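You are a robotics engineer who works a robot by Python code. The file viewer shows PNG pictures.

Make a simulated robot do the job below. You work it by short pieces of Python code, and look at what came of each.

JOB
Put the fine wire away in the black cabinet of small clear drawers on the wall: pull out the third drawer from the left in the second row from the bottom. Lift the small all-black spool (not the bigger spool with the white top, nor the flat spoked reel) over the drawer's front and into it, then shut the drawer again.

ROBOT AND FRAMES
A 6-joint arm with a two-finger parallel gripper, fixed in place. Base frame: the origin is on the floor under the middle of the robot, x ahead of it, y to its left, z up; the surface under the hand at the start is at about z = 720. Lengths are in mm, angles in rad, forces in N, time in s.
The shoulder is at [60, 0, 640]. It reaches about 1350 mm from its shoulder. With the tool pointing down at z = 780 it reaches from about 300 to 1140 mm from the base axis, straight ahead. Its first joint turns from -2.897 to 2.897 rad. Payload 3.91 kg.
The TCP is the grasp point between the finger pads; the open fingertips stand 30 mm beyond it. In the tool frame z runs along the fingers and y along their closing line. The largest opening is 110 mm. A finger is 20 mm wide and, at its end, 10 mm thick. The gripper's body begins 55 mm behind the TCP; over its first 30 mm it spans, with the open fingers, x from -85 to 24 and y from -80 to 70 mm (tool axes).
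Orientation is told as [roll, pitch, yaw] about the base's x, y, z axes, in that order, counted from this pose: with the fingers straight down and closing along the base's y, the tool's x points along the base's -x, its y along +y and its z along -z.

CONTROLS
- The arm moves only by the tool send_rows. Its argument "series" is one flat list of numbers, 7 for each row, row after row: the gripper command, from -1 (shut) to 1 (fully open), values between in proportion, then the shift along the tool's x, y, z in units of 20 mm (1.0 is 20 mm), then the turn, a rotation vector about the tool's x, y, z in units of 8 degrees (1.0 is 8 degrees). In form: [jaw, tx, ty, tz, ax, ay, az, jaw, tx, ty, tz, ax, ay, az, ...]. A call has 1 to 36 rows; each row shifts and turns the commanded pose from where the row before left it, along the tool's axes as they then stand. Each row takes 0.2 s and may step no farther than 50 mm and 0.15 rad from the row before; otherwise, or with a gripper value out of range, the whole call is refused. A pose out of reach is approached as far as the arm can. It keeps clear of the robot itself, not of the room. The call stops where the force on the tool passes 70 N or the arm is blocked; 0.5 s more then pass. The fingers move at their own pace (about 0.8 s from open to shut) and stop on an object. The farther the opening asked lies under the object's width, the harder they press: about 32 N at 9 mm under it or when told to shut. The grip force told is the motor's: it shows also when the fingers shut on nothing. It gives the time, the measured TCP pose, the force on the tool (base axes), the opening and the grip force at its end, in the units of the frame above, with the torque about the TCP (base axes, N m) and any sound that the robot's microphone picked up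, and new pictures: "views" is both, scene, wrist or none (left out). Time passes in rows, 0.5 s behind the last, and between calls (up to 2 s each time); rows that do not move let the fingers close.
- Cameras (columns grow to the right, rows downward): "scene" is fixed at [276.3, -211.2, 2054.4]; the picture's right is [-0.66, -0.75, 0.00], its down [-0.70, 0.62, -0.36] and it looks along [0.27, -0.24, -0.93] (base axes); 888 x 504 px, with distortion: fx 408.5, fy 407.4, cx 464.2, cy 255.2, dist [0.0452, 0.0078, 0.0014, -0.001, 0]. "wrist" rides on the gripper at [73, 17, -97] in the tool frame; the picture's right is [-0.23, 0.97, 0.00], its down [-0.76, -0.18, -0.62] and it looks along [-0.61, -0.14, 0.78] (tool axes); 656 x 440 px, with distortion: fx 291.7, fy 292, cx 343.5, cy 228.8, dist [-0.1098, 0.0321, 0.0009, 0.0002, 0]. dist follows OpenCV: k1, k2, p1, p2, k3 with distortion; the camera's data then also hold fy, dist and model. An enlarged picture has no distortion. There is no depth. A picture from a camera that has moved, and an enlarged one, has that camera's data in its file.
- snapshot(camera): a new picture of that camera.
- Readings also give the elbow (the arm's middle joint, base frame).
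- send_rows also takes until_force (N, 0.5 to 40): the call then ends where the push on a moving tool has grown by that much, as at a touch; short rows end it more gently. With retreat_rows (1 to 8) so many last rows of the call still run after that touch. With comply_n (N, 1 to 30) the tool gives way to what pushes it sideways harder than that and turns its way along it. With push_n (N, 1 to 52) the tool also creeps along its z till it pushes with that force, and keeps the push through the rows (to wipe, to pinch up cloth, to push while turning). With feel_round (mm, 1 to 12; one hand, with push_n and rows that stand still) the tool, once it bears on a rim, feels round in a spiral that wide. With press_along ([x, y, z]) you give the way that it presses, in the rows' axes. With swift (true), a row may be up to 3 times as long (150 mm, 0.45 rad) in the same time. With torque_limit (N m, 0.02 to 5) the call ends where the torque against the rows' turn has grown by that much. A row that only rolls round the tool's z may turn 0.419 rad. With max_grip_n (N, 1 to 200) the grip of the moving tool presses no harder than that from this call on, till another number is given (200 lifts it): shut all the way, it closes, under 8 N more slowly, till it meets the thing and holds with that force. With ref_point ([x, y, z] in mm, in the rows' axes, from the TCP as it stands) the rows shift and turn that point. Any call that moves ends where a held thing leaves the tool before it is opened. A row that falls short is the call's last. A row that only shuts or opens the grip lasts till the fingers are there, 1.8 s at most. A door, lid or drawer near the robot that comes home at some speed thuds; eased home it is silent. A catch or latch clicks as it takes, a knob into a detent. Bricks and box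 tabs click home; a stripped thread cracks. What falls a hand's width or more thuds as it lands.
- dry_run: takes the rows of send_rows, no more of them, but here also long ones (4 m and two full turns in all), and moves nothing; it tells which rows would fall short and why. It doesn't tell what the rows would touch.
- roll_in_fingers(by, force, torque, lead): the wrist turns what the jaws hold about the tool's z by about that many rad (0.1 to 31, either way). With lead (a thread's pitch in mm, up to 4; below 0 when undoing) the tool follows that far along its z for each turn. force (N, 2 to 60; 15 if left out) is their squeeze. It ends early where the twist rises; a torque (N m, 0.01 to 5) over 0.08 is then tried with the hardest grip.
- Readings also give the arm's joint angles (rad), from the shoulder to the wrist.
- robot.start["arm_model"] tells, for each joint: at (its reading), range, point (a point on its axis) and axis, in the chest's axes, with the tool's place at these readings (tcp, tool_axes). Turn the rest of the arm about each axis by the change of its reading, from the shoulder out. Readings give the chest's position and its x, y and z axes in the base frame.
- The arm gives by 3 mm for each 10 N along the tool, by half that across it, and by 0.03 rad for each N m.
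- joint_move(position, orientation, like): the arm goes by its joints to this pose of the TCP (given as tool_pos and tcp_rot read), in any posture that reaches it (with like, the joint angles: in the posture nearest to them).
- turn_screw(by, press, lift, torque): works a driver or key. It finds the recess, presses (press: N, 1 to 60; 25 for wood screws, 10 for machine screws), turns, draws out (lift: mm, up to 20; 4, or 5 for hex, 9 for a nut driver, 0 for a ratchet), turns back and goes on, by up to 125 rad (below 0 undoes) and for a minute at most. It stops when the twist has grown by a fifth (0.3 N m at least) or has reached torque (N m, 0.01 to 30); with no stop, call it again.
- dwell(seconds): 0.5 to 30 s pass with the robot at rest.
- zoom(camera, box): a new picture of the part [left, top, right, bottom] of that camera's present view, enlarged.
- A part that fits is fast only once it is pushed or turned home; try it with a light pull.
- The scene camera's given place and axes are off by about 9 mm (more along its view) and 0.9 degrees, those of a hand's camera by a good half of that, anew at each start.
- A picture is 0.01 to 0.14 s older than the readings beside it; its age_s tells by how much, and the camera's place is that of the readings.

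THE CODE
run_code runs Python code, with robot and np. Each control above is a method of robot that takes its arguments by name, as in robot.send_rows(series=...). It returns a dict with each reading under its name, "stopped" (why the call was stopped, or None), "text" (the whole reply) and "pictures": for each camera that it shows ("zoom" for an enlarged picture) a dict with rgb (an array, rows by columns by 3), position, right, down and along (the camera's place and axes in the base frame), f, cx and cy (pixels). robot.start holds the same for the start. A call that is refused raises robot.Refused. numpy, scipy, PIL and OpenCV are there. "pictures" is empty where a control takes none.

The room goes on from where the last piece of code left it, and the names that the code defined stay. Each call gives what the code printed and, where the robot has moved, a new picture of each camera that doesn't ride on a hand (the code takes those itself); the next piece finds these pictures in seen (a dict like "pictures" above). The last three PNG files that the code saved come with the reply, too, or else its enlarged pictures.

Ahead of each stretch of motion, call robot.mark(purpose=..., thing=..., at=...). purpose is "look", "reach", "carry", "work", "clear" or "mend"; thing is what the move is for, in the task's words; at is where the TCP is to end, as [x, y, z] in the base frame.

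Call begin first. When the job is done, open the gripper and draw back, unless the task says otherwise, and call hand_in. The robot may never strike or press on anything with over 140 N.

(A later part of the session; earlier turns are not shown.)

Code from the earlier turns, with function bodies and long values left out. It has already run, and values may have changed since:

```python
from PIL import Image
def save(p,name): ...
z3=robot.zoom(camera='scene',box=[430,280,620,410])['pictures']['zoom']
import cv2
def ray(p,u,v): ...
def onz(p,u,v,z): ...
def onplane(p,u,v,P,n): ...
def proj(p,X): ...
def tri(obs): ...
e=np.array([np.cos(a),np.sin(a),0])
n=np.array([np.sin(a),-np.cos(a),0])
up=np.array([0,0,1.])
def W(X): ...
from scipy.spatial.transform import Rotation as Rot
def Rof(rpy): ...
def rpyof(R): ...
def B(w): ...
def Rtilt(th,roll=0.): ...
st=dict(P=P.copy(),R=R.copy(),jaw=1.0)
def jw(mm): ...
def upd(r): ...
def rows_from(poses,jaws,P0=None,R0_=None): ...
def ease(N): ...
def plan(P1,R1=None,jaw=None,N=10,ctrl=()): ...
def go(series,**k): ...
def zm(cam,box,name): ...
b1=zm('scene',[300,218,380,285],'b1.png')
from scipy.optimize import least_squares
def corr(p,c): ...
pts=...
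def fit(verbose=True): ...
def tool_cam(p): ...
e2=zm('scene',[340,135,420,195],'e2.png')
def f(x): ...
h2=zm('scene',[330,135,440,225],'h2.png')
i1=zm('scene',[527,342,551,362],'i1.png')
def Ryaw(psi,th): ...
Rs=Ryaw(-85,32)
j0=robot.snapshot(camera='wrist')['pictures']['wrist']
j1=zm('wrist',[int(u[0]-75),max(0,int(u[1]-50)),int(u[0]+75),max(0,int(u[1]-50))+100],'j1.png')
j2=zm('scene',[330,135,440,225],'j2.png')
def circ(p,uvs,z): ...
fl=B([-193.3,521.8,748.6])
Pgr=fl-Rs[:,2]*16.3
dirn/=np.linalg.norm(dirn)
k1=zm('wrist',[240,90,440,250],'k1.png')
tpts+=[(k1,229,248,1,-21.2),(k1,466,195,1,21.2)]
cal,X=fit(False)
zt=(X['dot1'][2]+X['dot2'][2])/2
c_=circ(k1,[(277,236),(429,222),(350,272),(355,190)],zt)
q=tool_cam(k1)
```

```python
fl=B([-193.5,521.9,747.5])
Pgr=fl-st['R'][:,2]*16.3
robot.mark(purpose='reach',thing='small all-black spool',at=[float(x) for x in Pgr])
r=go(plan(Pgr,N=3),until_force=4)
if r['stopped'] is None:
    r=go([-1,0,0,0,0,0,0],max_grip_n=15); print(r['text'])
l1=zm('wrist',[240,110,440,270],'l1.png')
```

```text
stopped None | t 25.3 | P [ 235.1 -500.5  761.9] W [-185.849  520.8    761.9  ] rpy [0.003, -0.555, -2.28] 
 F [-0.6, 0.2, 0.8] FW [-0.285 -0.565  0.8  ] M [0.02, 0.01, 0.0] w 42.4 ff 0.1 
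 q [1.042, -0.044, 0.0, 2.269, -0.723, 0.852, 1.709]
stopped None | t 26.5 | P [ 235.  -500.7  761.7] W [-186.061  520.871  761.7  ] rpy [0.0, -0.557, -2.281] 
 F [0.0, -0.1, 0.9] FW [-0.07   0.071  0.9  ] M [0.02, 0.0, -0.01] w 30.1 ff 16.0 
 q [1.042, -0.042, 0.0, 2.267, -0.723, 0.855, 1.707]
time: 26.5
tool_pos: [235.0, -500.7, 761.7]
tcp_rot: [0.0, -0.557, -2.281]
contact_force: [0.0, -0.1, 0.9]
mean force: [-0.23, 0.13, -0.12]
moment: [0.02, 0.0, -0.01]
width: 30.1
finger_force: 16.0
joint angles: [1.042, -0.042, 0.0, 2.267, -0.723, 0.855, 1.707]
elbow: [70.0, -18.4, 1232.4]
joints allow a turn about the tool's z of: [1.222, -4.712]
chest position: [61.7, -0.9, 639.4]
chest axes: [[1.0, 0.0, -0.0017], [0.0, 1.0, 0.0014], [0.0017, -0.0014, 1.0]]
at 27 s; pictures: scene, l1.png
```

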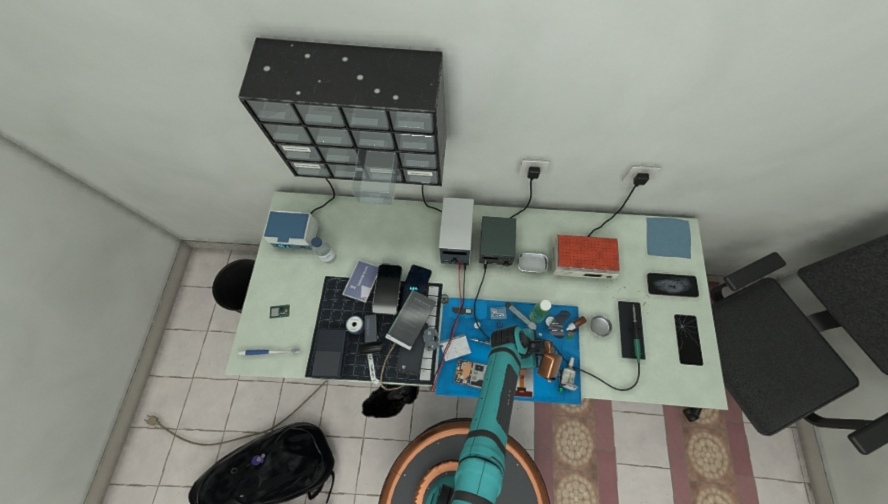

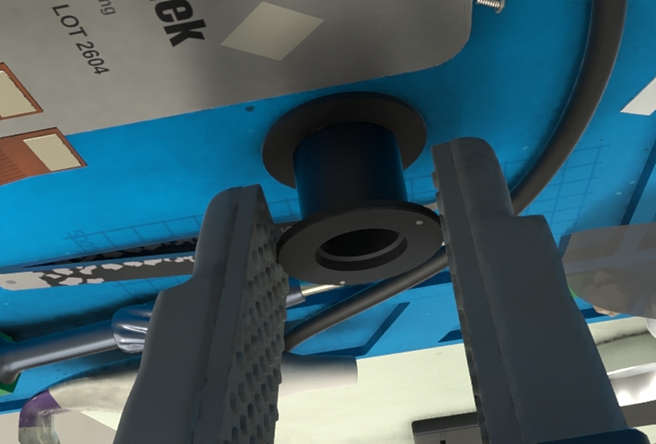

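```python
Ppick=st['P'].copy(); Rpick=st['R'].copy()
def boxpts(x,y,z,k=6): return np.array([[i,j,l] for i in np.linspace(*x,k) for j in np.linspace(*y,k) for l in np.linspace(*z,k)])
spool_t=np.array([Rpick.T@(B([-193.5+15*np.cos(t),521.5+15*np.sin(t),z])-Ppick) for t in np.linspace(0,6.28,16) for z in (726.6,748.5)])
def model(wd,spool=True):
    m=dict(f=np.vstack([boxpts((-10,10),(s*wd/2,s*(wd/2+14)),(-55,30),12) for s in (1,-1)]),body=boxpts((-24,24),(-65,65),(-120,-55),12),
      cop=np.array([[-130,-42,-116],[-106,-92,-106],[-89,-37,-139],[-65,-84,-128],[-85,-77,-66],[-108,-26,-78],[-119,-34,-97],[-70,-22,-100],[-46,-68,-86],[-100,8,-110],[-100,8,-142]]),
      cam=boxpts((55,92),(0,35),(-125,-80)),wrist=boxpts((-55,55),(-65,65),(-260,-150)))
    if spool: m['spool']=spool_t
    return m
obst=dict(cab=([135,897,1079],[531,1055,1379]),tab3=([160,882,1267],[410,898,1273]),tab4=([160,882,1341],[410,898,1347]),
  front=([241,787,1159],[328.5,790,1222]),sideR=([241,787,1159],[243.5,898,1222]),sideL=([326,787,1159],[328.5,898,1222]),tab=([257,772,1193],[312,788,1198]),
  bottle=([-208,612,720],[-158,664,890]),psu=([30,760,720],[170,1000,900]))
def check(rows,wd,spool=True):
    p,Rr=st['P'].copy(),st['R'].copy(); best={}
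    E=np.stack([e,n,up],1)
    for row in np.array(rows).reshape(-1,7):
        dp=Rr@row[1:4]*20
        for i in range(4):
            p=p+dp/4; Rr=Rr@Rot.from_rotvec(row[4:]*np.radians(8)/4).as_matrix()
            for mk,m in model(wd,spool).items():
                Q=(m@Rr.T+p)@E
                for ok,(lo,hi) in obst.items():
                    d=np.linalg.norm(np.maximum(0,np.maximum(lo-Q,Q-hi)),axis=1).min()
                    if d<best.get(ok,(1e9,))[0]: best[ok]=(round(float(d),1),mk)
    print(best)
Rp=Rtilt(32)
Phov=B([284.4,806,1272])
rows=plan(Phov,Rp,-1,N=26,ctrl=[st['P']+up*210,B([270,560,1310])])
check(rows,30); print(robot.dry_run(series=rows)['text'])
```

```text
{'cab': (43.9, 'cop'), 'tab3': (53.8, 'f'), 'tab4': (46.8, 'cop'), 'front': (15.9, 'spool'), 'sideR': (22.6, 'f'), 'sideL': (23.0, 'f'), 'tab': (40.0, 'spool'), 'bottle': (27.1, 'body'), 'psu': (195.1, 'wrist')}
every row is in reach
at 27 s; pictures: scene
```

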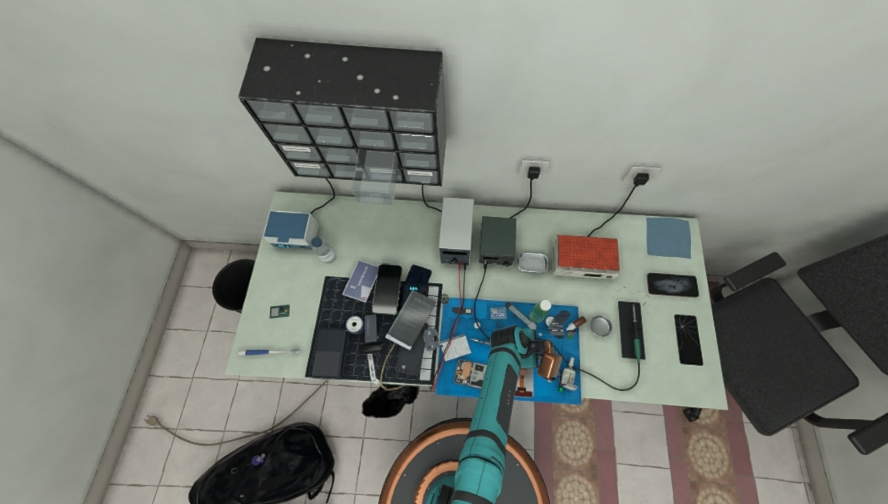

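```python
robot.mark(purpose='carry',thing='small all-black spool, over the drawer\'s front and into it',at=[float(x) for x in B([284.4,826,1197])])
r=go(rows); print(r['text'][-200:])
m1=zm('wrist',[160,20,540,290],'m1.png')
m2=zm('scene',[320,110,440,225],'m2.png')
def overlay(p,name):
    q=corr(p,cal); im=p['rgb'].copy()
    for ee in (241.3,327.8):
        for nn in (787.7,898):
            for zz in (1160,1221.5):
                u=proj(q,B([ee,nn,zz])); cv2.circle(im,(int(u[0]),int(u[1])),2,(255,0,0),-1)
    for t in spool_t:
        u=proj(q,st['P']+st['R']@t); cv2.circle(im,(int(u[0]),int(u[1])),1,(255,255,0),-1)
    Image.fromarray(im).save(name)
overlay(m1,'m1.png')
```

```text
stopped None | t 32.8 | P [ 768.1 -370.  1272.8] W [ 284.307  803.771 1272.8  ] rpy [0.0, -0.559, -0.791] 
 F [1.4, 0.9, -0.4] FW [ 1.628  0.348 -0.4  ] M [0.05, 0.02, 0.02] w 30.0 ff 14.8 
 q [0.435, 0.271, 0.0, 0.906, -0.187, 1.433, 0.33]
bow: [245.0, -88.1, 1199.6]
joints allow a turn about the tool's z of: [2.618, -3.316]
chest position: [62.7, -1.5, 639.3]
chest axes: [[1.0, 0.0, -0.0039], [0.0, 1.0, 0.0014], [0.0039, -0.0014, 1.0]]
at 33 s; pictures: scene, m2.png, m1.png
```

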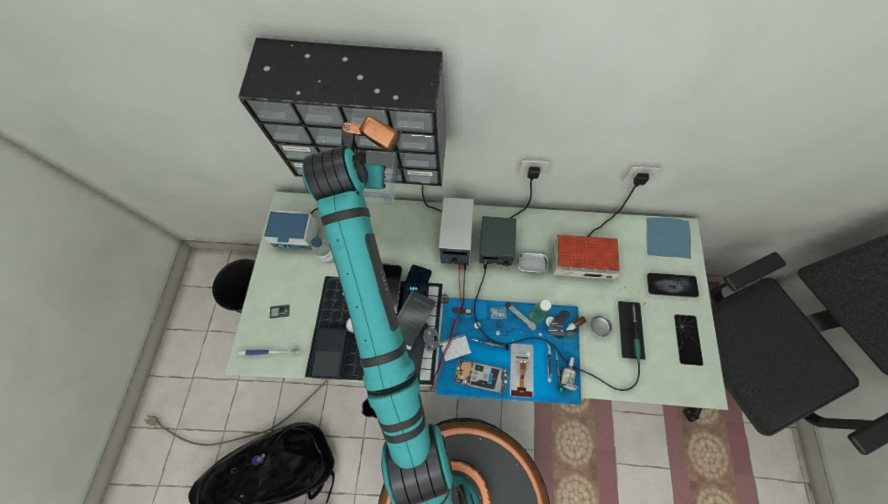

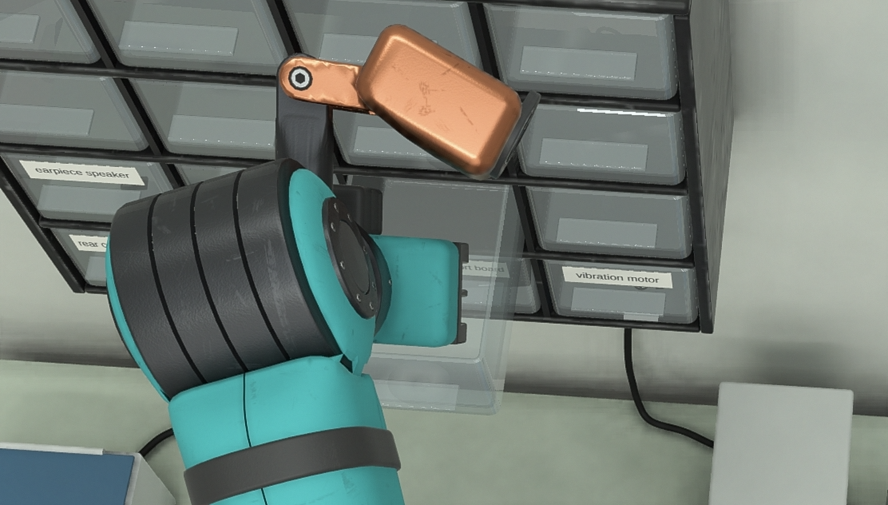

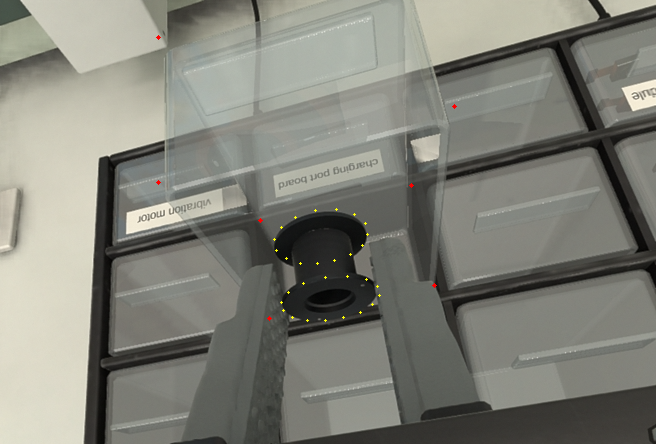

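```python
for a_,b_ in [((165,195),(470,320)),((448,122),(257,305))]:
    Xx,rr=tri([(corr(m1,cal),)+a_,(corr(j2,cal),)+b_]); print(W(Xx),rr)
Xx,rr=tri([(corr(m1,cal),166,48),(corr(j2,cal),488,388)]); print('bottom front right',W(Xx),rr)
Xx,rr=tri([(corr(m1,cal),183,73),(corr(j2,cal),432,384)]); print('tab front right',W(Xx),rr)
for obs in ([(m2,397,25),(h2,355,348)],[(m2,397,25),(b1,443,90)],[(m2,397,25),(e2,408,133)],[(m2,300,77),(h2,235,481)],[(m2,535,92),(h2,512,423)]):
    t,rr=tri([(tool_cam(p),u,v) for p,u,v in obs]); print(t,rr,W(Rp@t))
```

```text
[ 239.525  794.326 1220.535] [0.1, 0.1]
[ 327.469  795.686 1218.77 ] [0.2, 0.2]
bottom front right [ 241.278  794.038 1158.125] [1.0, 1.0]
tab front right [ 256.338  775.063 1198.092] [0.2, 0.2]
[-112.698  -34.248 -100.752] [3.0, 3.0] [-34.248  42.183 145.163]
[-112.888  -32.729  -97.816] [2.2, 2.2] [-32.729  43.899 142.774]
[-112.451  -35.209 -104.185] [3.0, 3.0] [-35.209  40.154 147.944]
[ -85.844   -2.362 -142.685] [0.1, 0.1] [ -2.362  -2.812 166.494]
[ -88.82   -91.309 -105.969] [0.9, 0.9] [-91.309  19.169 136.935]
at 33 s; pictures: none, as the robot has not moved
```

```python
obst['front']=([241,791,1159],[328.5,796,1221])
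rows=plan(B([284.2,829,1206]),None,-1,N=7,ctrl=[B([284.2,827,1250])])
check(rows,30)
robot.mark(purpose='carry',thing='small all-black spool, into the drawer',at=[float(x) for x in B([284.2,829,1196])])
r=go(rows)
n1=zm('wrist',[140,40,560,322],'n1.png')
n2=zm('scene',[320,100,440,225],'n2.png')
```

```text
{'cab': (17.9, 'cop'), 'tab3': (37.7, 'cop'), 'tab4': (3.9, 'cop'), 'front': (10.1, 'f'), 'sideR': (11.6, 'f'), 'sideL': (12.8, 'f'), 'tab': (28.5, 'spool'), 'bottle': (527.3, 'body'), 'psu': (288.1, 'f')}
stopped None | t 34.7 | P [ 787.6 -388.1 1206.7] W [ 285.389  830.354 1206.7  ] rpy [0.0, -0.559, -0.791] 
 F [-1.0, 0.1, 0.0] FW [-0.639 -0.776  0.   ] M [0.02, -0.01, 0.01] w 30.0 ff 15.5 
 q [0.447, 0.26, 0.0, 1.052, -0.185, 1.297, 0.344]
at 35 s; pictures: scene, n1.png, n2.png
```

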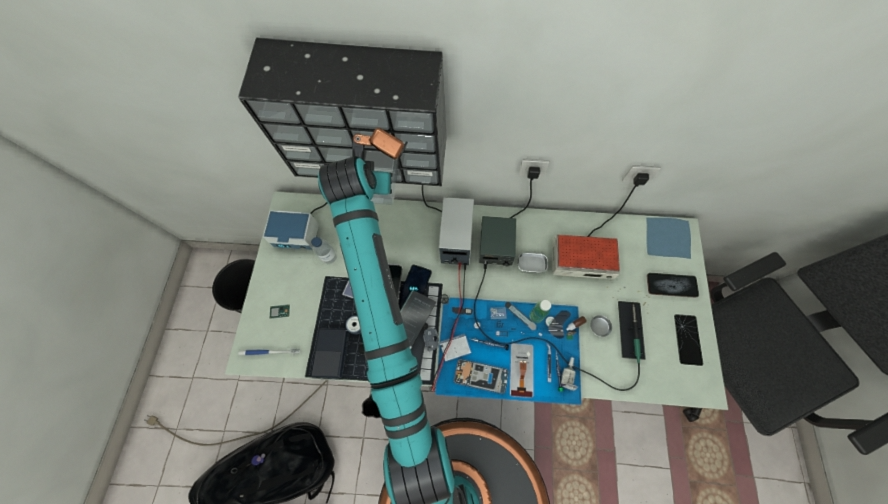

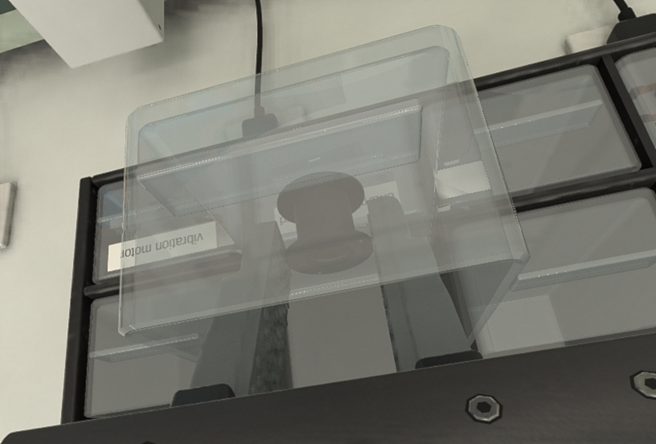

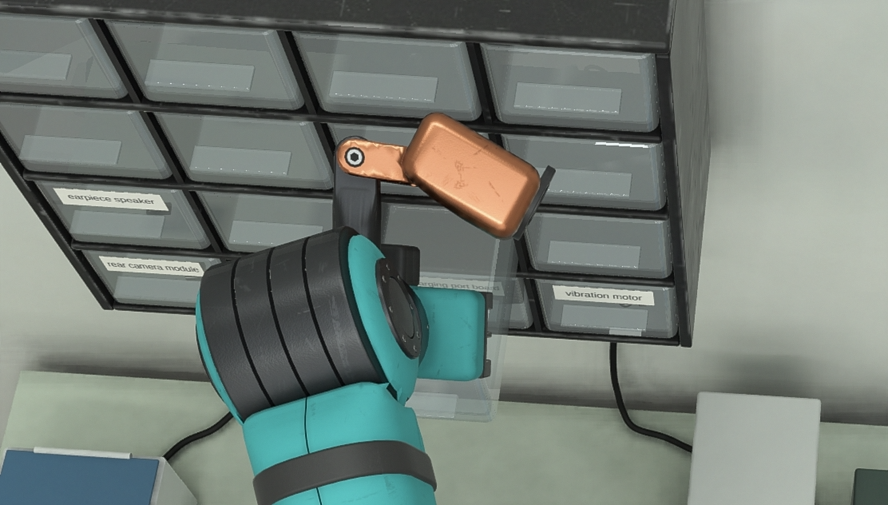

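```python
P0=st['P'].copy()
steps=[3,6,7.5,9,10,11,12,13,14]
r=go(rows_from([(P0-up*s-n*min(1.0,s/6),st['R']) for s in steps],[-1]*len(steps)),until_force=2.0); print(r['text'])
o1=zm('wrist',[200,70,500,271],'o1.png')
```

```text
stopped stopped in row 3: the force on the tool changed by as much as was asked; the commanded pose now lies on the row's line, as far along as the tool got | t 35.9 | P [ 786.1 -387.2 1205.2] W [ 284.959  828.659 1205.2  ] rpy [0.0, -0.559, -0.791] 
 F [0.8, 0.3, 1.0] FW [0.779 0.351 1.   ] M [-0.04, 0.02, 0.0] w 30.0 ff 15.5 
 q [0.447, 0.257, 0.0, 1.065, -0.185, 1.29, 0.346]
time: 35.9
tool_pos: [786.1, -387.2, 1205.2]
tcp_rot: [0.0, -0.559, -0.791]
contact_force: [0.8, 0.3, 1.0]
moment: [-0.04, 0.02, 0.0]
width: 30.0
finger_force: 15.5
joint angles: [0.447, 0.257, 0.0, 1.065, -0.185, 1.29, 0.346]
elbow: [234.9, -83.8, 1203.5]
joints allow a turn about the tool's z of: [2.618, -3.316]
chest position: [62.7, -1.5, 639.3]
chest axes: [[1.0, 0.0, -0.0039], [0.0, 1.0, 0.0014], [0.0039, -0.0014, 1.0]]
stopped in row 3: the force on the tool changed by as much as was asked; the commanded pose now lies on the row's line, as far along as the tool got
at 36 s; pictures: scene, o1.png
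```

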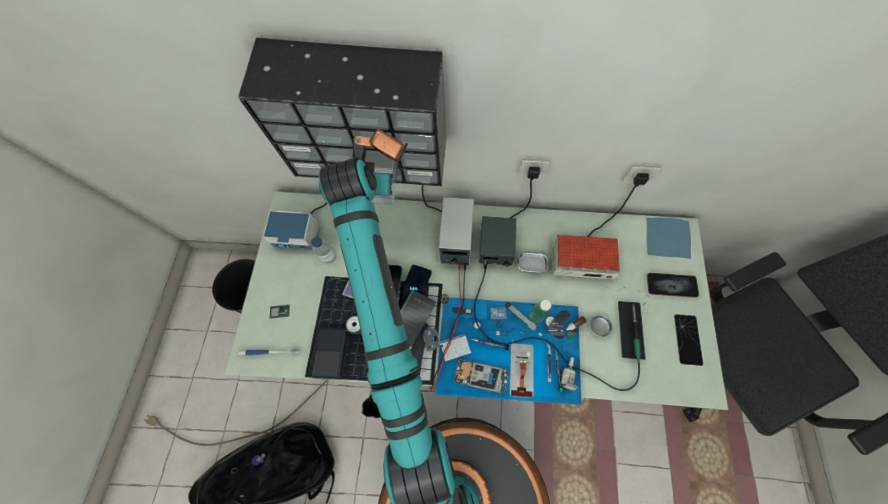

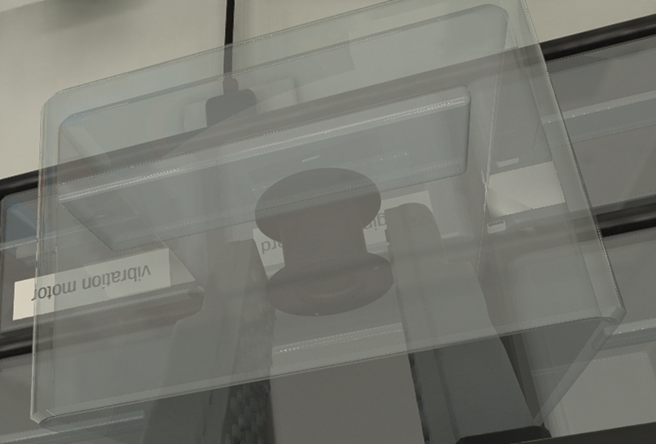

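```python
r=robot.dwell(seconds=0.6); print(r['text'])
q=corr(n1,cal)
for nm,uv in dict(outBR=(127,115),outBL=(447,24),inBR=(139,130),inBL=(446,47),topR=(120,334),topL=(528,255),tabR=(138,178),tabL=(421,103),tabBR=(176,215),tabBL=(419,161)).items():
    print(nm,[W(onplane(q,*uv,n*nn,n)) for nn in (774,789,795)])
print(W(tri([(corr(m1,cal),175,60),(q,139,130)])[0]),W(tri([(corr(m1,cal),166,48),(q,127,115)])[0]),W(tri([(corr(m1,cal),165,195),(q,120,334)])[0]),W(tri([(corr(m1,cal),448,122),(q,528,255)])[0]))
o2=zm('wrist',[260,125,420,235],'o2.png')
im=o2['rgb'].astype(float); lo,hi=np.percentile(im,[1,90]); Image.fromarray(np.clip((im-lo)/(hi-lo)*255,0,255).astype('uint8')).save('o2.png')
o3=zm('wrist',[180,40,520,290],'o3.png')
im=o3['rgb'].astype(float); lo,hi=np.percentile(im,[8,85]); Image.fromarray(np.clip((im-lo)/(hi-lo)*255,0,255).astype('uint8')).save('o3.png')
```

```text
time: 36.5
tool_pos: [786.0, -387.2, 1205.4]
tcp_rot: [0.0, -0.559, -0.791]
contact_force: [-0.2, 0.0, 0.4]
mean force: [-0.06, -0.14, -0.03]
moment: [0.04, 0.02, 0.01]
width: 30.0
finger_force: 15.0
joint angles: [0.447, 0.257, 0.0, 1.065, -0.185, 1.29, 0.346]
elbow: [234.9, -83.8, 1203.5]
chest position: [62.7, -1.5, 639.3]
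chest axes: [[1.0, 0.0, -0.0039], [0.0, 1.0, 0.0014], [0.0039, -0.0014, 1.0]]
outBR [array([ 255.788,  774.   , 1183.268]), array([ 244.821,  789.   , 1166.165]), array([ 240.435,  795.   , 1159.323])]
outBL [array([ 318.916,  774.   , 1182.354]), array([ 324.055,  789.   , 1165.017]), array([ 326.11 ,  795.   , 1158.082])]
inBR [array([ 258.547,  774.   , 1187.861]), array([ 248.285,  789.   , 1171.929]), array([ 244.18 ,  795.   , 1165.556])]
inBL [array([ 317.611,  774.   , 1187.478]), array([ 322.417,  789.   , 1171.448]), array([ 324.339,  795.   , 1165.036])]
topR [array([ 256.133,  774.   , 1228.898]), array([ 245.254,  789.   , 1223.435]), array([ 240.903,  795.   , 1221.25 ])]
topL [array([ 319.941,  774.   , 1228.411]), array([ 325.341,  789.   , 1222.824]), array([ 327.501,  795.   , 1220.589])]
tabR [array([ 258.617,  774.   , 1199.095]), array([ 248.372,  789.   , 1186.029]), array([ 244.275,  795.   , 1180.803])]
tabL [array([ 311.152,  774.   , 1197.995]), array([ 314.31 ,  789.   , 1184.648]), array([ 315.574,  795.   , 1179.309])]
tabBR [array([ 266.232,  774.   , 1208.901]), array([ 257.929,  789.   , 1198.336]), array([ 254.609,  795.   , 1194.111])]
tabBL [array([ 308.574,  774.   , 1209.152]), array([ 311.075,  789.   , 1198.651]), array([ 312.075,  795.   , 1194.451])]
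[ 246.356  790.739 1169.413] [ 244.378  788.469 1165.954] [ 240.338  794.514 1221.081] [ 326.522  792.585 1221.517]
at 36 s; pictures: scene, o2.png, o3.png
```

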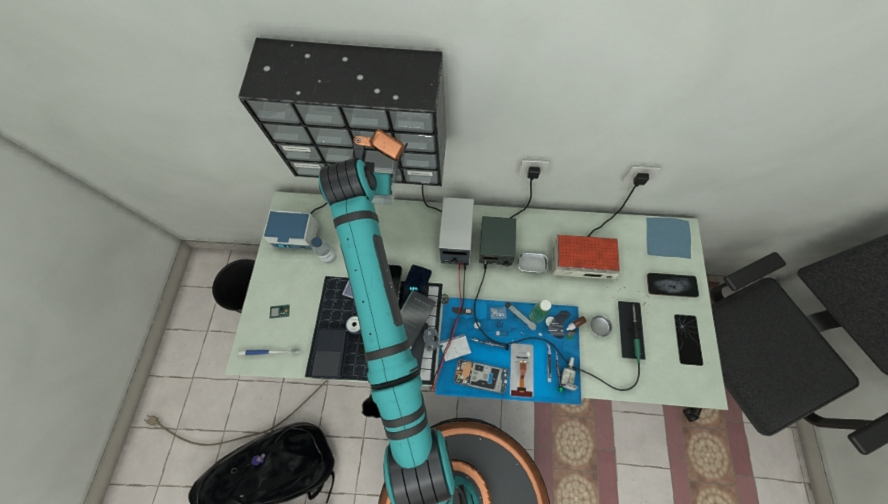

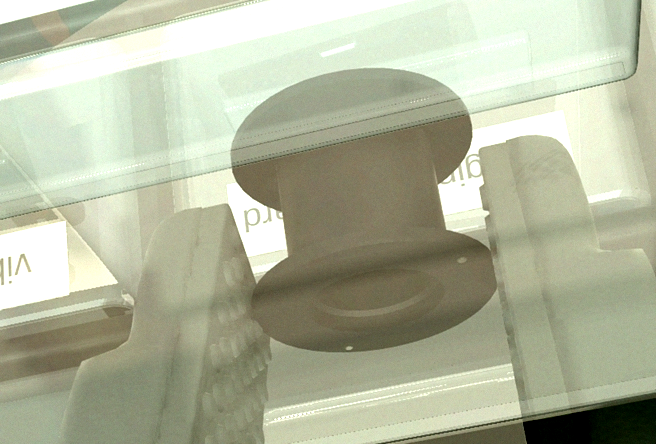

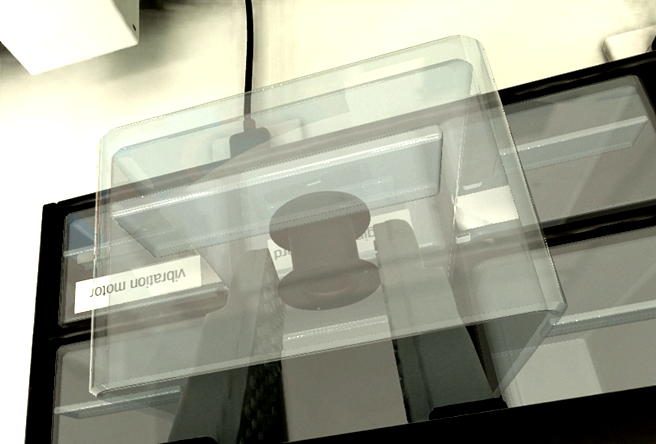

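```python
P0=st['P'].copy()
steps=[1.5,3,4.5,6,7,8,9,10,10.8]
r=go(rows_from([(P0-up*s,st['R']) for s in steps],[-1]*len(steps)),until_force=3.5); print(r['text'])
p1=zm('wrist',[260,125,420,235],'p1.png')
def enh(p,name,a=1,b=90):
    im=p['rgb'].astype(float); lo,hi=np.percentile(im,[a,b]); Image.fromarray(np.clip((im-lo)/(hi-lo)*255,0,255).astype('uint8')).save(name)
enh(p1,'p1.png')
p2=zm('wrist',[180,40,520,290],'p2.png'); enh(p2,'p2.png',8,85)
```

```text
stopped stopped in row 4: the force on the tool changed by as much as was asked; the commanded pose now lies on the row's line, as far along as the tool got | t 37.7 | P [ 786.4 -387.4 1205.1] W [ 285.031  829.012 1205.1  ] rpy [0.002, -0.559, -0.792] 
 F [0.3, -0.7, -0.4] FW [-0.28   0.708 -0.4  ] M [-0.02, -0.01, -0.02] w 30.0 ff 15.4 
 q [0.447, 0.255, 0.0, 1.066, -0.183, 1.286, 0.346]
time: 37.7
tool_pos: [786.4, -387.4, 1205.1]
tcp_rot: [0.002, -0.559, -0.792]
contact_force: [0.3, -0.7, -0.4]
moment: [-0.02, -0.01, -0.02]
width: 30.0
finger_force: 15.4
joint angles: [0.447, 0.255, 0.0, 1.066, -0.183, 1.286, 0.346]
elbow: [234.0, -85.1, 1202.9]
joints allow a turn about the tool's z of: [2.618, -3.316]
chest position: [62.7, -1.5, 639.3]
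chest axes: [[1.0, 0.0, -0.0039], [0.0, 1.0, 0.0015], [0.0039, -0.0015, 1.0]]
stopped in row 4: the force on the tool changed by as much as was asked; the commanded pose now lies on the row's line, as far along as the tool got
at 38 s; pictures: scene, p1.png, p2.png
```

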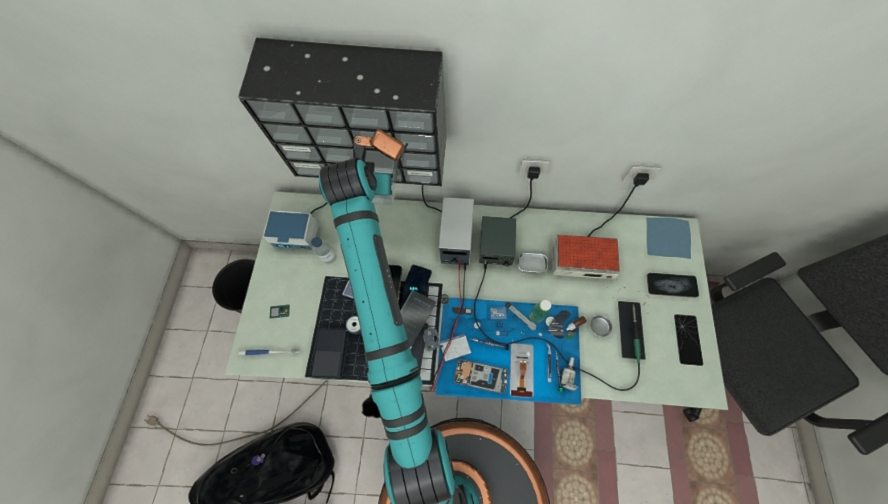

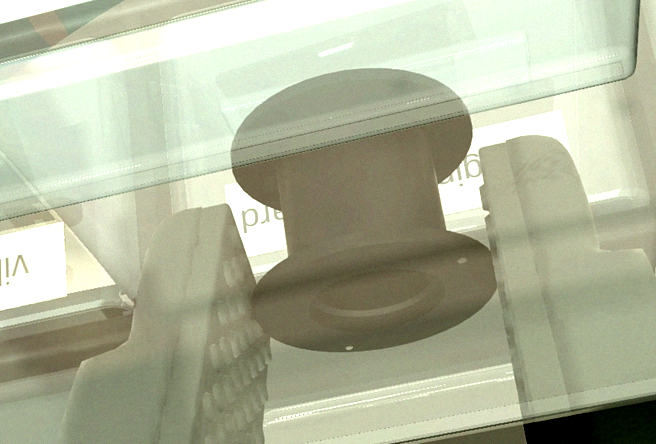

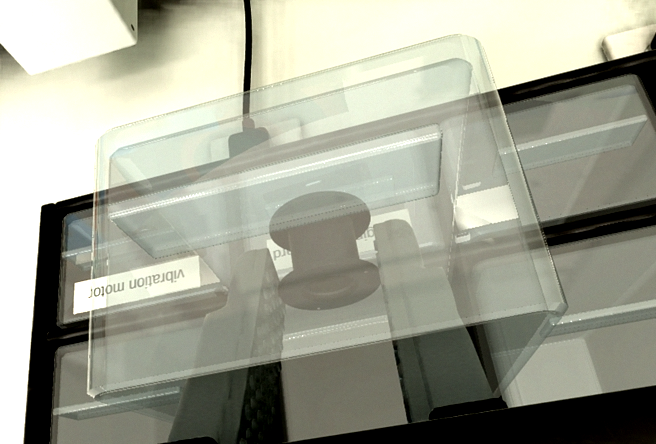

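```python
robot.mark(purpose='clear',thing='small all-black spool, standing in the drawer',at=[float(x) for x in B([284.5,808,1266])])
r=go([jw(36),0,0,0,0,0,0, jw(42),0,0,0,0,0,0])
q1=zm('wrist',[260,125,420,235],'q1.png'); enh(q1,'q1.png')
```

```text
stopped None | t 38.2 | P [ 785.2 -388.  1203.7] W [ 283.757  828.592 1203.7  ] rpy [0.002, -0.559, -0.792] 
 F [-0.2, -0.2, -0.4] FW [-0.283  0.001 -0.4  ] M [0.01, 0.0, -0.02] w 42.1 ff 0.0 
 q [0.447, 0.255, 0.0, 1.068, -0.183, 1.288, 0.346]
at 38 s; pictures: scene, q1.png
```

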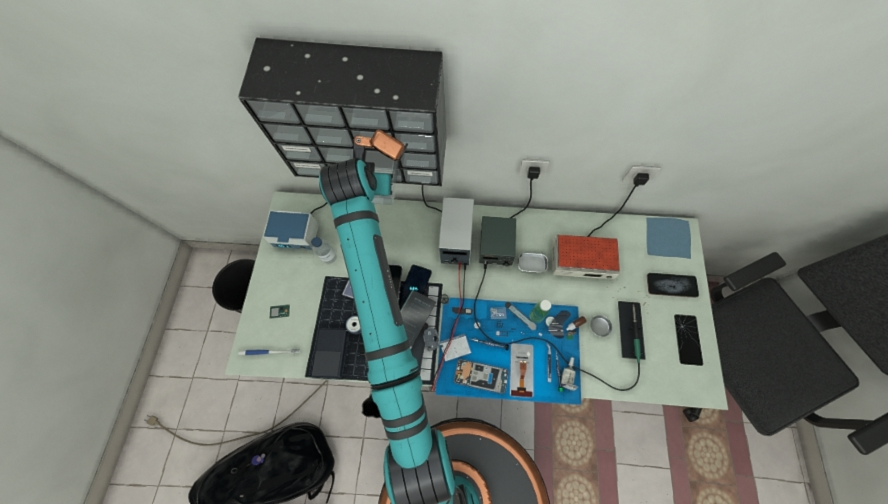

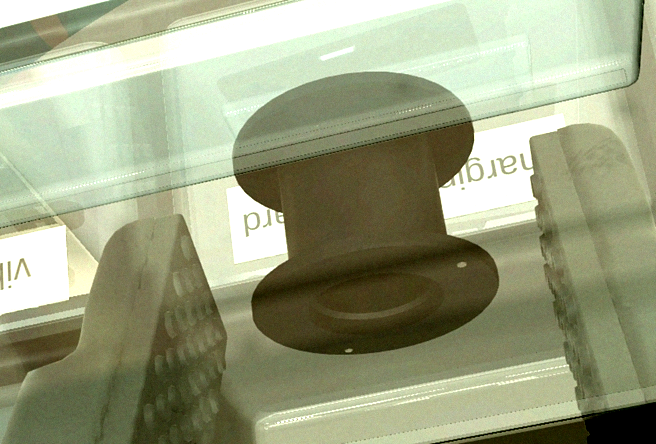

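```python
obst['front']=([241,788,1159],[328.5,796,1222])
Pup=B([284.3,810,1268])
rowsA=plan(Pup,None,jw(42),N=4,ctrl=[B([284.2,824,1240])]); check(rowsA,42,False)
keep=dict(st); st['P']=Pup
Ppush=B([284.5,733,1209.5])
rowsB=plan(Ppush,Rtilt(65),jw(20),N=10,ctrl=[B([284.4,770,1285]),B([284.5,715,1255])]); check(rowsB,30,False)
print(W(Rtilt(65)@[0,0,29.5]))
st.update(keep)
```

```text
{'cab': (19.0, 'cop'), 'tab3': (39.9, 'cop'), 'tab4': (5.5, 'cop'), 'front': (10.1, 'f'), 'sideR': (5.3, 'f'), 'sideL': (6.8, 'f'), 'tab': (29.3, 'f'), 'bottle': (526.7, 'f'), 'psu': (288.3, 'f')}
{'cab': (41.0, 'cop'), 'tab3': (52.1, 'f'), 'tab4': (43.3, 'cop'), 'front': (20.2, 'f'), 'sideR': (19.7, 'f'), 'sideL': (20.3, 'f'), 'tab': (10.2, 'f'), 'bottle': (495.6, 'body'), 'psu': (300.2, 'f')}
[  0.     26.736 -12.467]
at 38 s; pictures: none, as the robot has not moved
```

```python
robot.mark(purpose='clear',thing='small all-black spool, standing in the drawer',at=[float(x) for x in Pup])
r=go(rowsA)
if r['stopped'] is None:
    robot.mark(purpose='reach',thing='front tab of the open drawer',at=[float(x) for x in Ppush])
    r=go(plan(Ppush,Rtilt(65),jw(20),N=10,ctrl=[B([284.4,770,1285]),B([284.5,715,1255])]))
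s1=zm('wrist',[200,90,500,291],'s1.png')
s2=zm('scene',[330,135,440,225],'s2.png')
print(proj(corr(s1,cal),B([284.5,774,1196])))
```

```text
stopped None | t 39.5 | P [ 772.7 -372.1 1267.5] W [ 286.091  808.502 1267.5  ] rpy [0.002, -0.557, -0.792] 
 F [0.4, 0.2, -0.2] FW [ 0.425  0.14  -0.2  ] M [0.0, 0.03, -0.01] w 42.1 ff 0.0 
 q [0.436, 0.276, 0.0, 0.911, -0.183, 1.422, 0.332]
stopped None | t 42.7 | P [ 717.8 -322.5 1208.5] W [ 282.085  734.623 1208.5  ] rpy [0.007, -1.139, -0.787] 
 F [0.3, -1.4, 0.0] FW [-0.774  1.205  0.   ] M [0.0, -0.04, 0.02] w 20.8 ff 0.0 
 q [0.349, -0.061, 0.0, 1.6, -0.707, 0.62, 0.799]
[336.737 208.099]
at 43 s; pictures: scene, s1.png, s2.png
```

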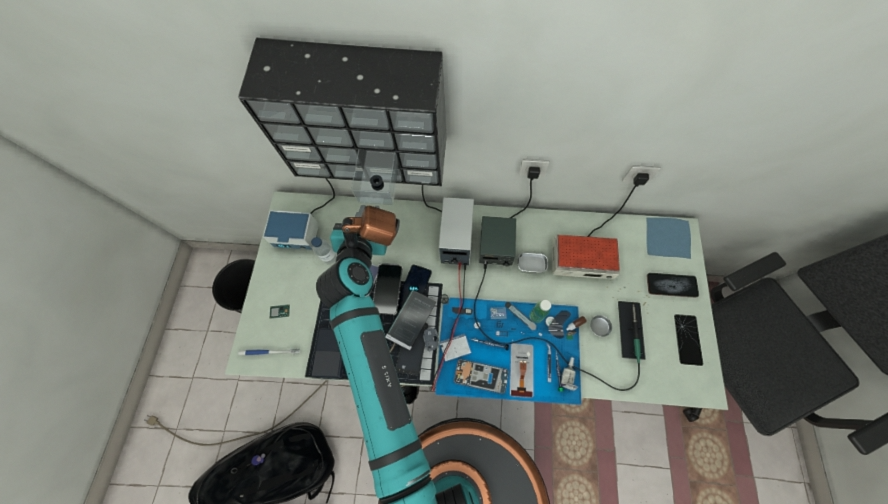

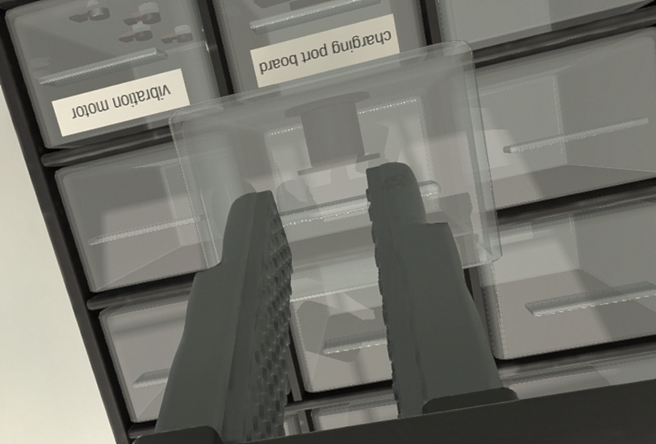

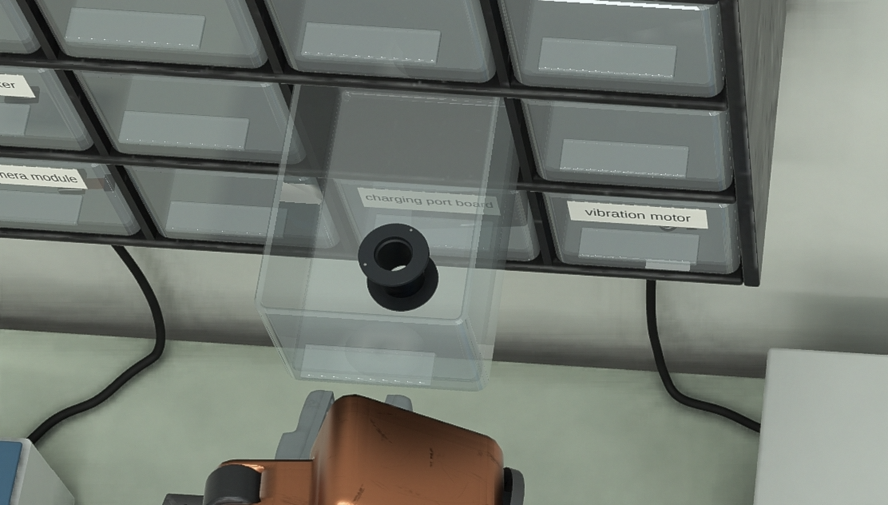

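```python
P0=st['P'].copy()
robot.mark(purpose='work',thing='shut the drawer',at=[float(x) for x in B([283.5,857,1209])])
steps=[25,50,75,100,112,115,117.5,119.5,121,122.5,124,125.5,127]
r=go(rows_from([(P0+n*s+(e*1.0+up*0.5)*min(1,s/25),st['R']) for s in steps],[jw(20)]*len(steps)),until_force=6); print(r['text'])
t1=zm('wrist',[120,60,560,330],'t1.png')
t2=zm('scene',[330,120,450,190],'t2.png')
```

```text
stopped stopped in row 13: the force on the tool changed by as much as was asked; the commanded pose now lies on the row's line, as far along as the tool got | t 49.3 | P [ 804.1 -406.8 1210.1] W [ 283.921  855.25  1210.1  ] rpy [0.005, -1.135, -0.79] 
 F [-1.5, 1.4, -0.1] FW [-0.078 -2.05  -0.1  ] M [0.05, 0.02, -0.05] w 20.8 ff 0.0 
 q [0.426, 0.133, 0.0, 1.381, -0.592, 0.599, 0.667]
time: 49.3
tool_pos: [804.1, -406.8, 1210.1]
tcp_rot: [0.005, -1.135, -0.79]
contact_force: [-1.5, 1.4, -0.1]
moment: [0.05, 0.02, -0.05]
width: 20.8
finger_force: 0.0
joint angles: [0.426, 0.133, 0.0, 1.381, -0.592, 0.599, 0.667]
elbow: [174.1, -53.0, 1222.3]
joints allow a turn about the tool's z of: [2.269, -3.665]
chest position: [61.8, 0.5, 639.6]
chest axes: [[1.0, 0.0, -0.0033], [0.0, 1.0, 0.001], [0.0033, -0.001, 1.0]]
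heard: click
stopped in row 13: the force on the tool changed by as much as was asked; the commanded pose now lies on the row's line, as far along as the tool got
at 49 s; pictures: scene, t1.png, t2.png
```

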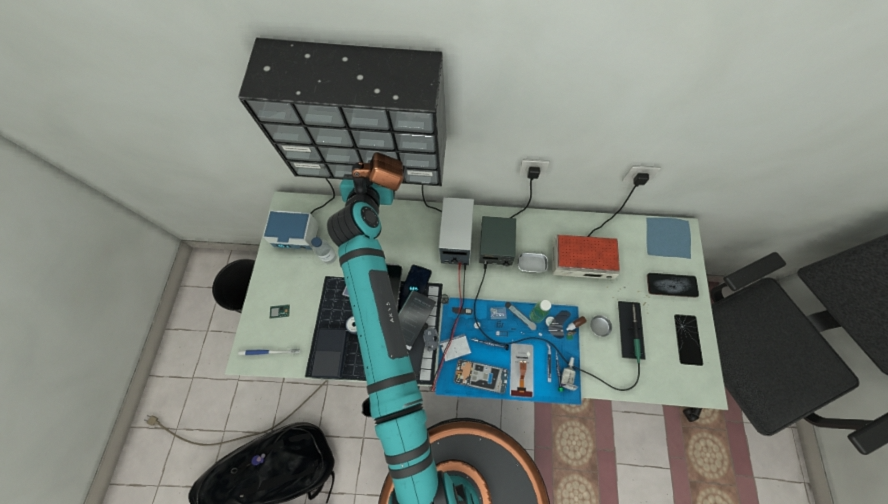

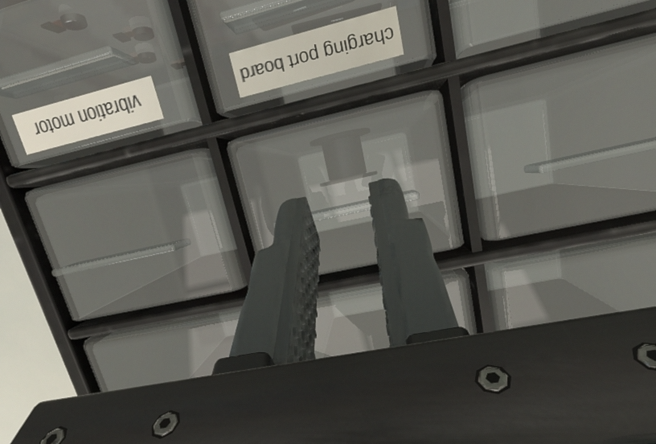

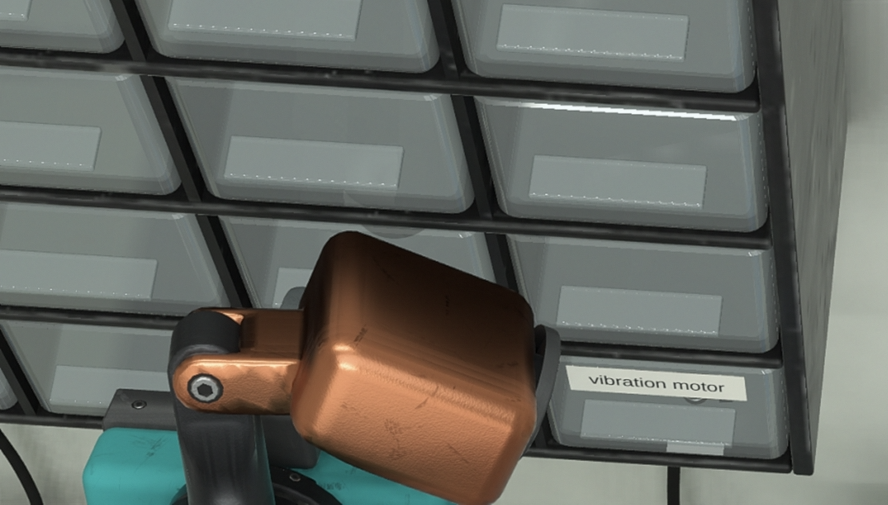

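```python
Pend=st['P']-n*140+up*10
robot.mark(purpose='clear',thing='shut drawer',at=[float(x) for x in Pend])
rows=plan(Pend,None,1.0,N=7); rows[0]=jw(20)
r=go(rows)
u1=zm('scene',[355,140,415,178],'u1.png')
u2=zm('wrist',[200,90,500,291],'u2.png')
u3=zm('scene',[430,280,620,410],'u3.png')
d=np.abs(cv2.GaussianBlur(u3['rgb'],(5,5),0).astype(int)-cv2.GaussianBlur(z3['rgb'],(5,5),0).astype(int)).max(2)>30
k,lab,stats,cen=cv2.connectedComponentsWithStats(d.astype('uint8')); print([s for s in stats[1:] if s[4]>8])
```

```text
stopped None | t 51.2 | P [ 706.7 -308.  1220.2] W [ 284.426  716.513 1220.2  ] rpy [0.008, -1.141, -0.787] 
 F [-0.3, 0.7, -0.4] FW [ 0.28  -0.708 -0.4  ] M [0.0, 0.02, -0.01] w 109.6 ff 0.2 
 q [0.333, -0.086, 0.0, 1.607, -0.71, 0.644, 0.805]
[array([ 477,  248,   52,   62, 2461], dtype=int32)]
at 51 s; pictures: scene, u1.png, u2.png, u3.png
```

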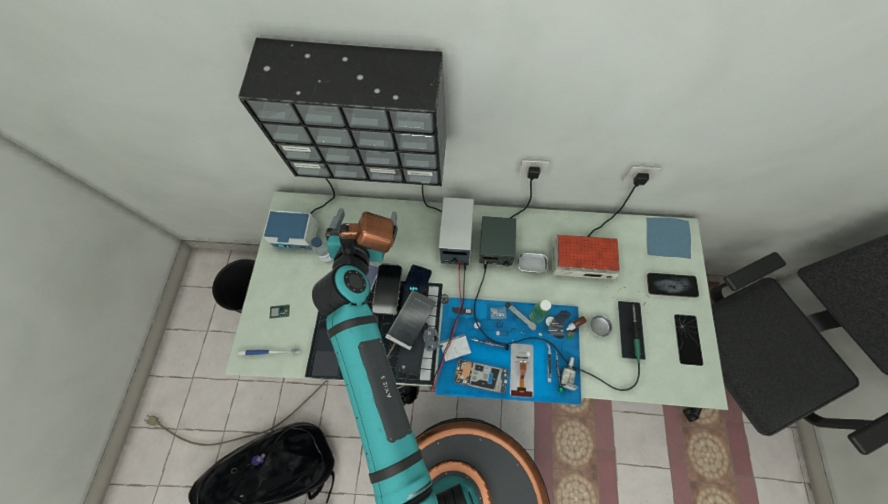

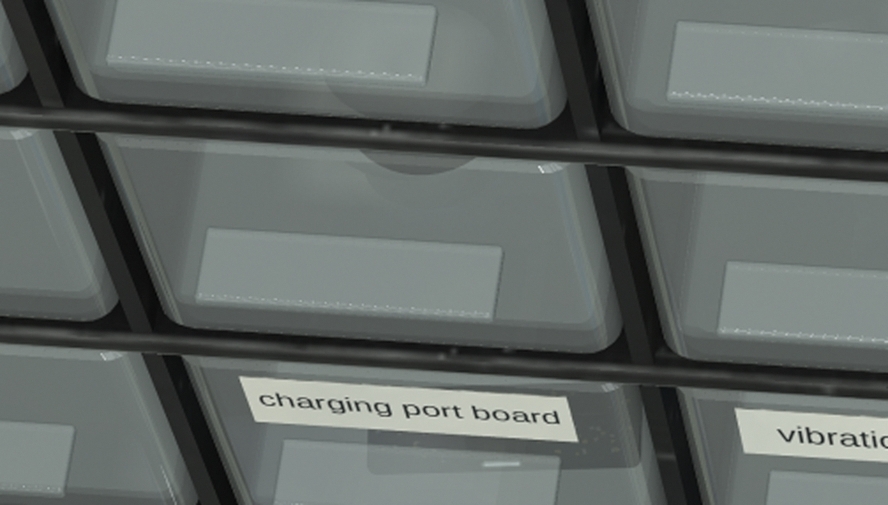

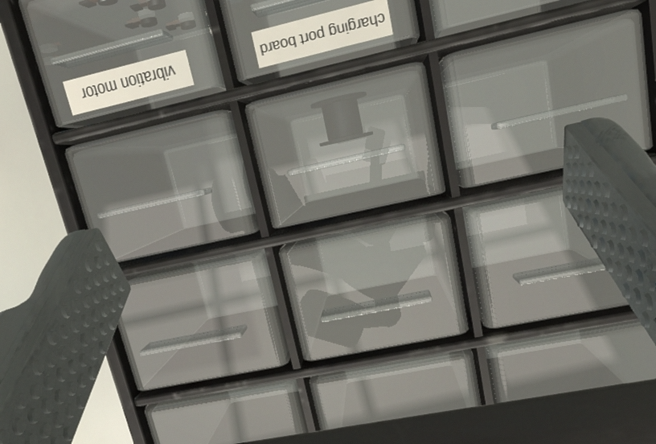

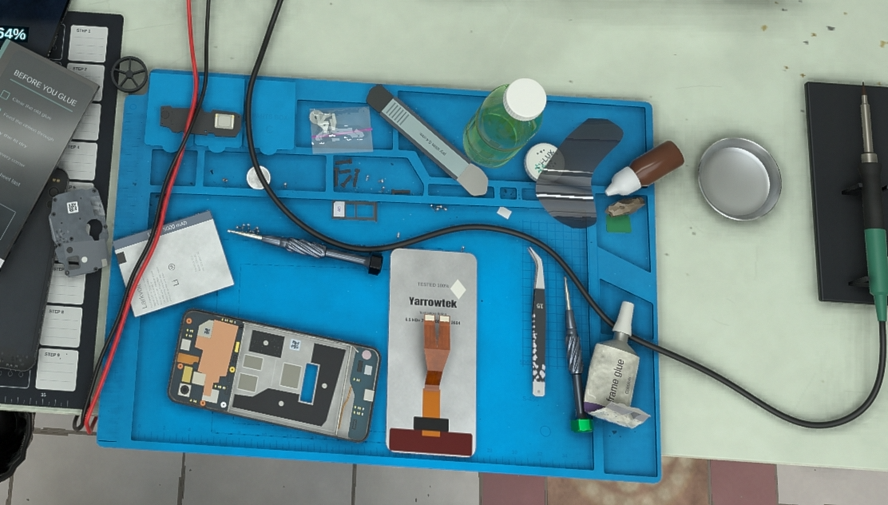

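Request:
hand_in()

```text
Handed in.
```

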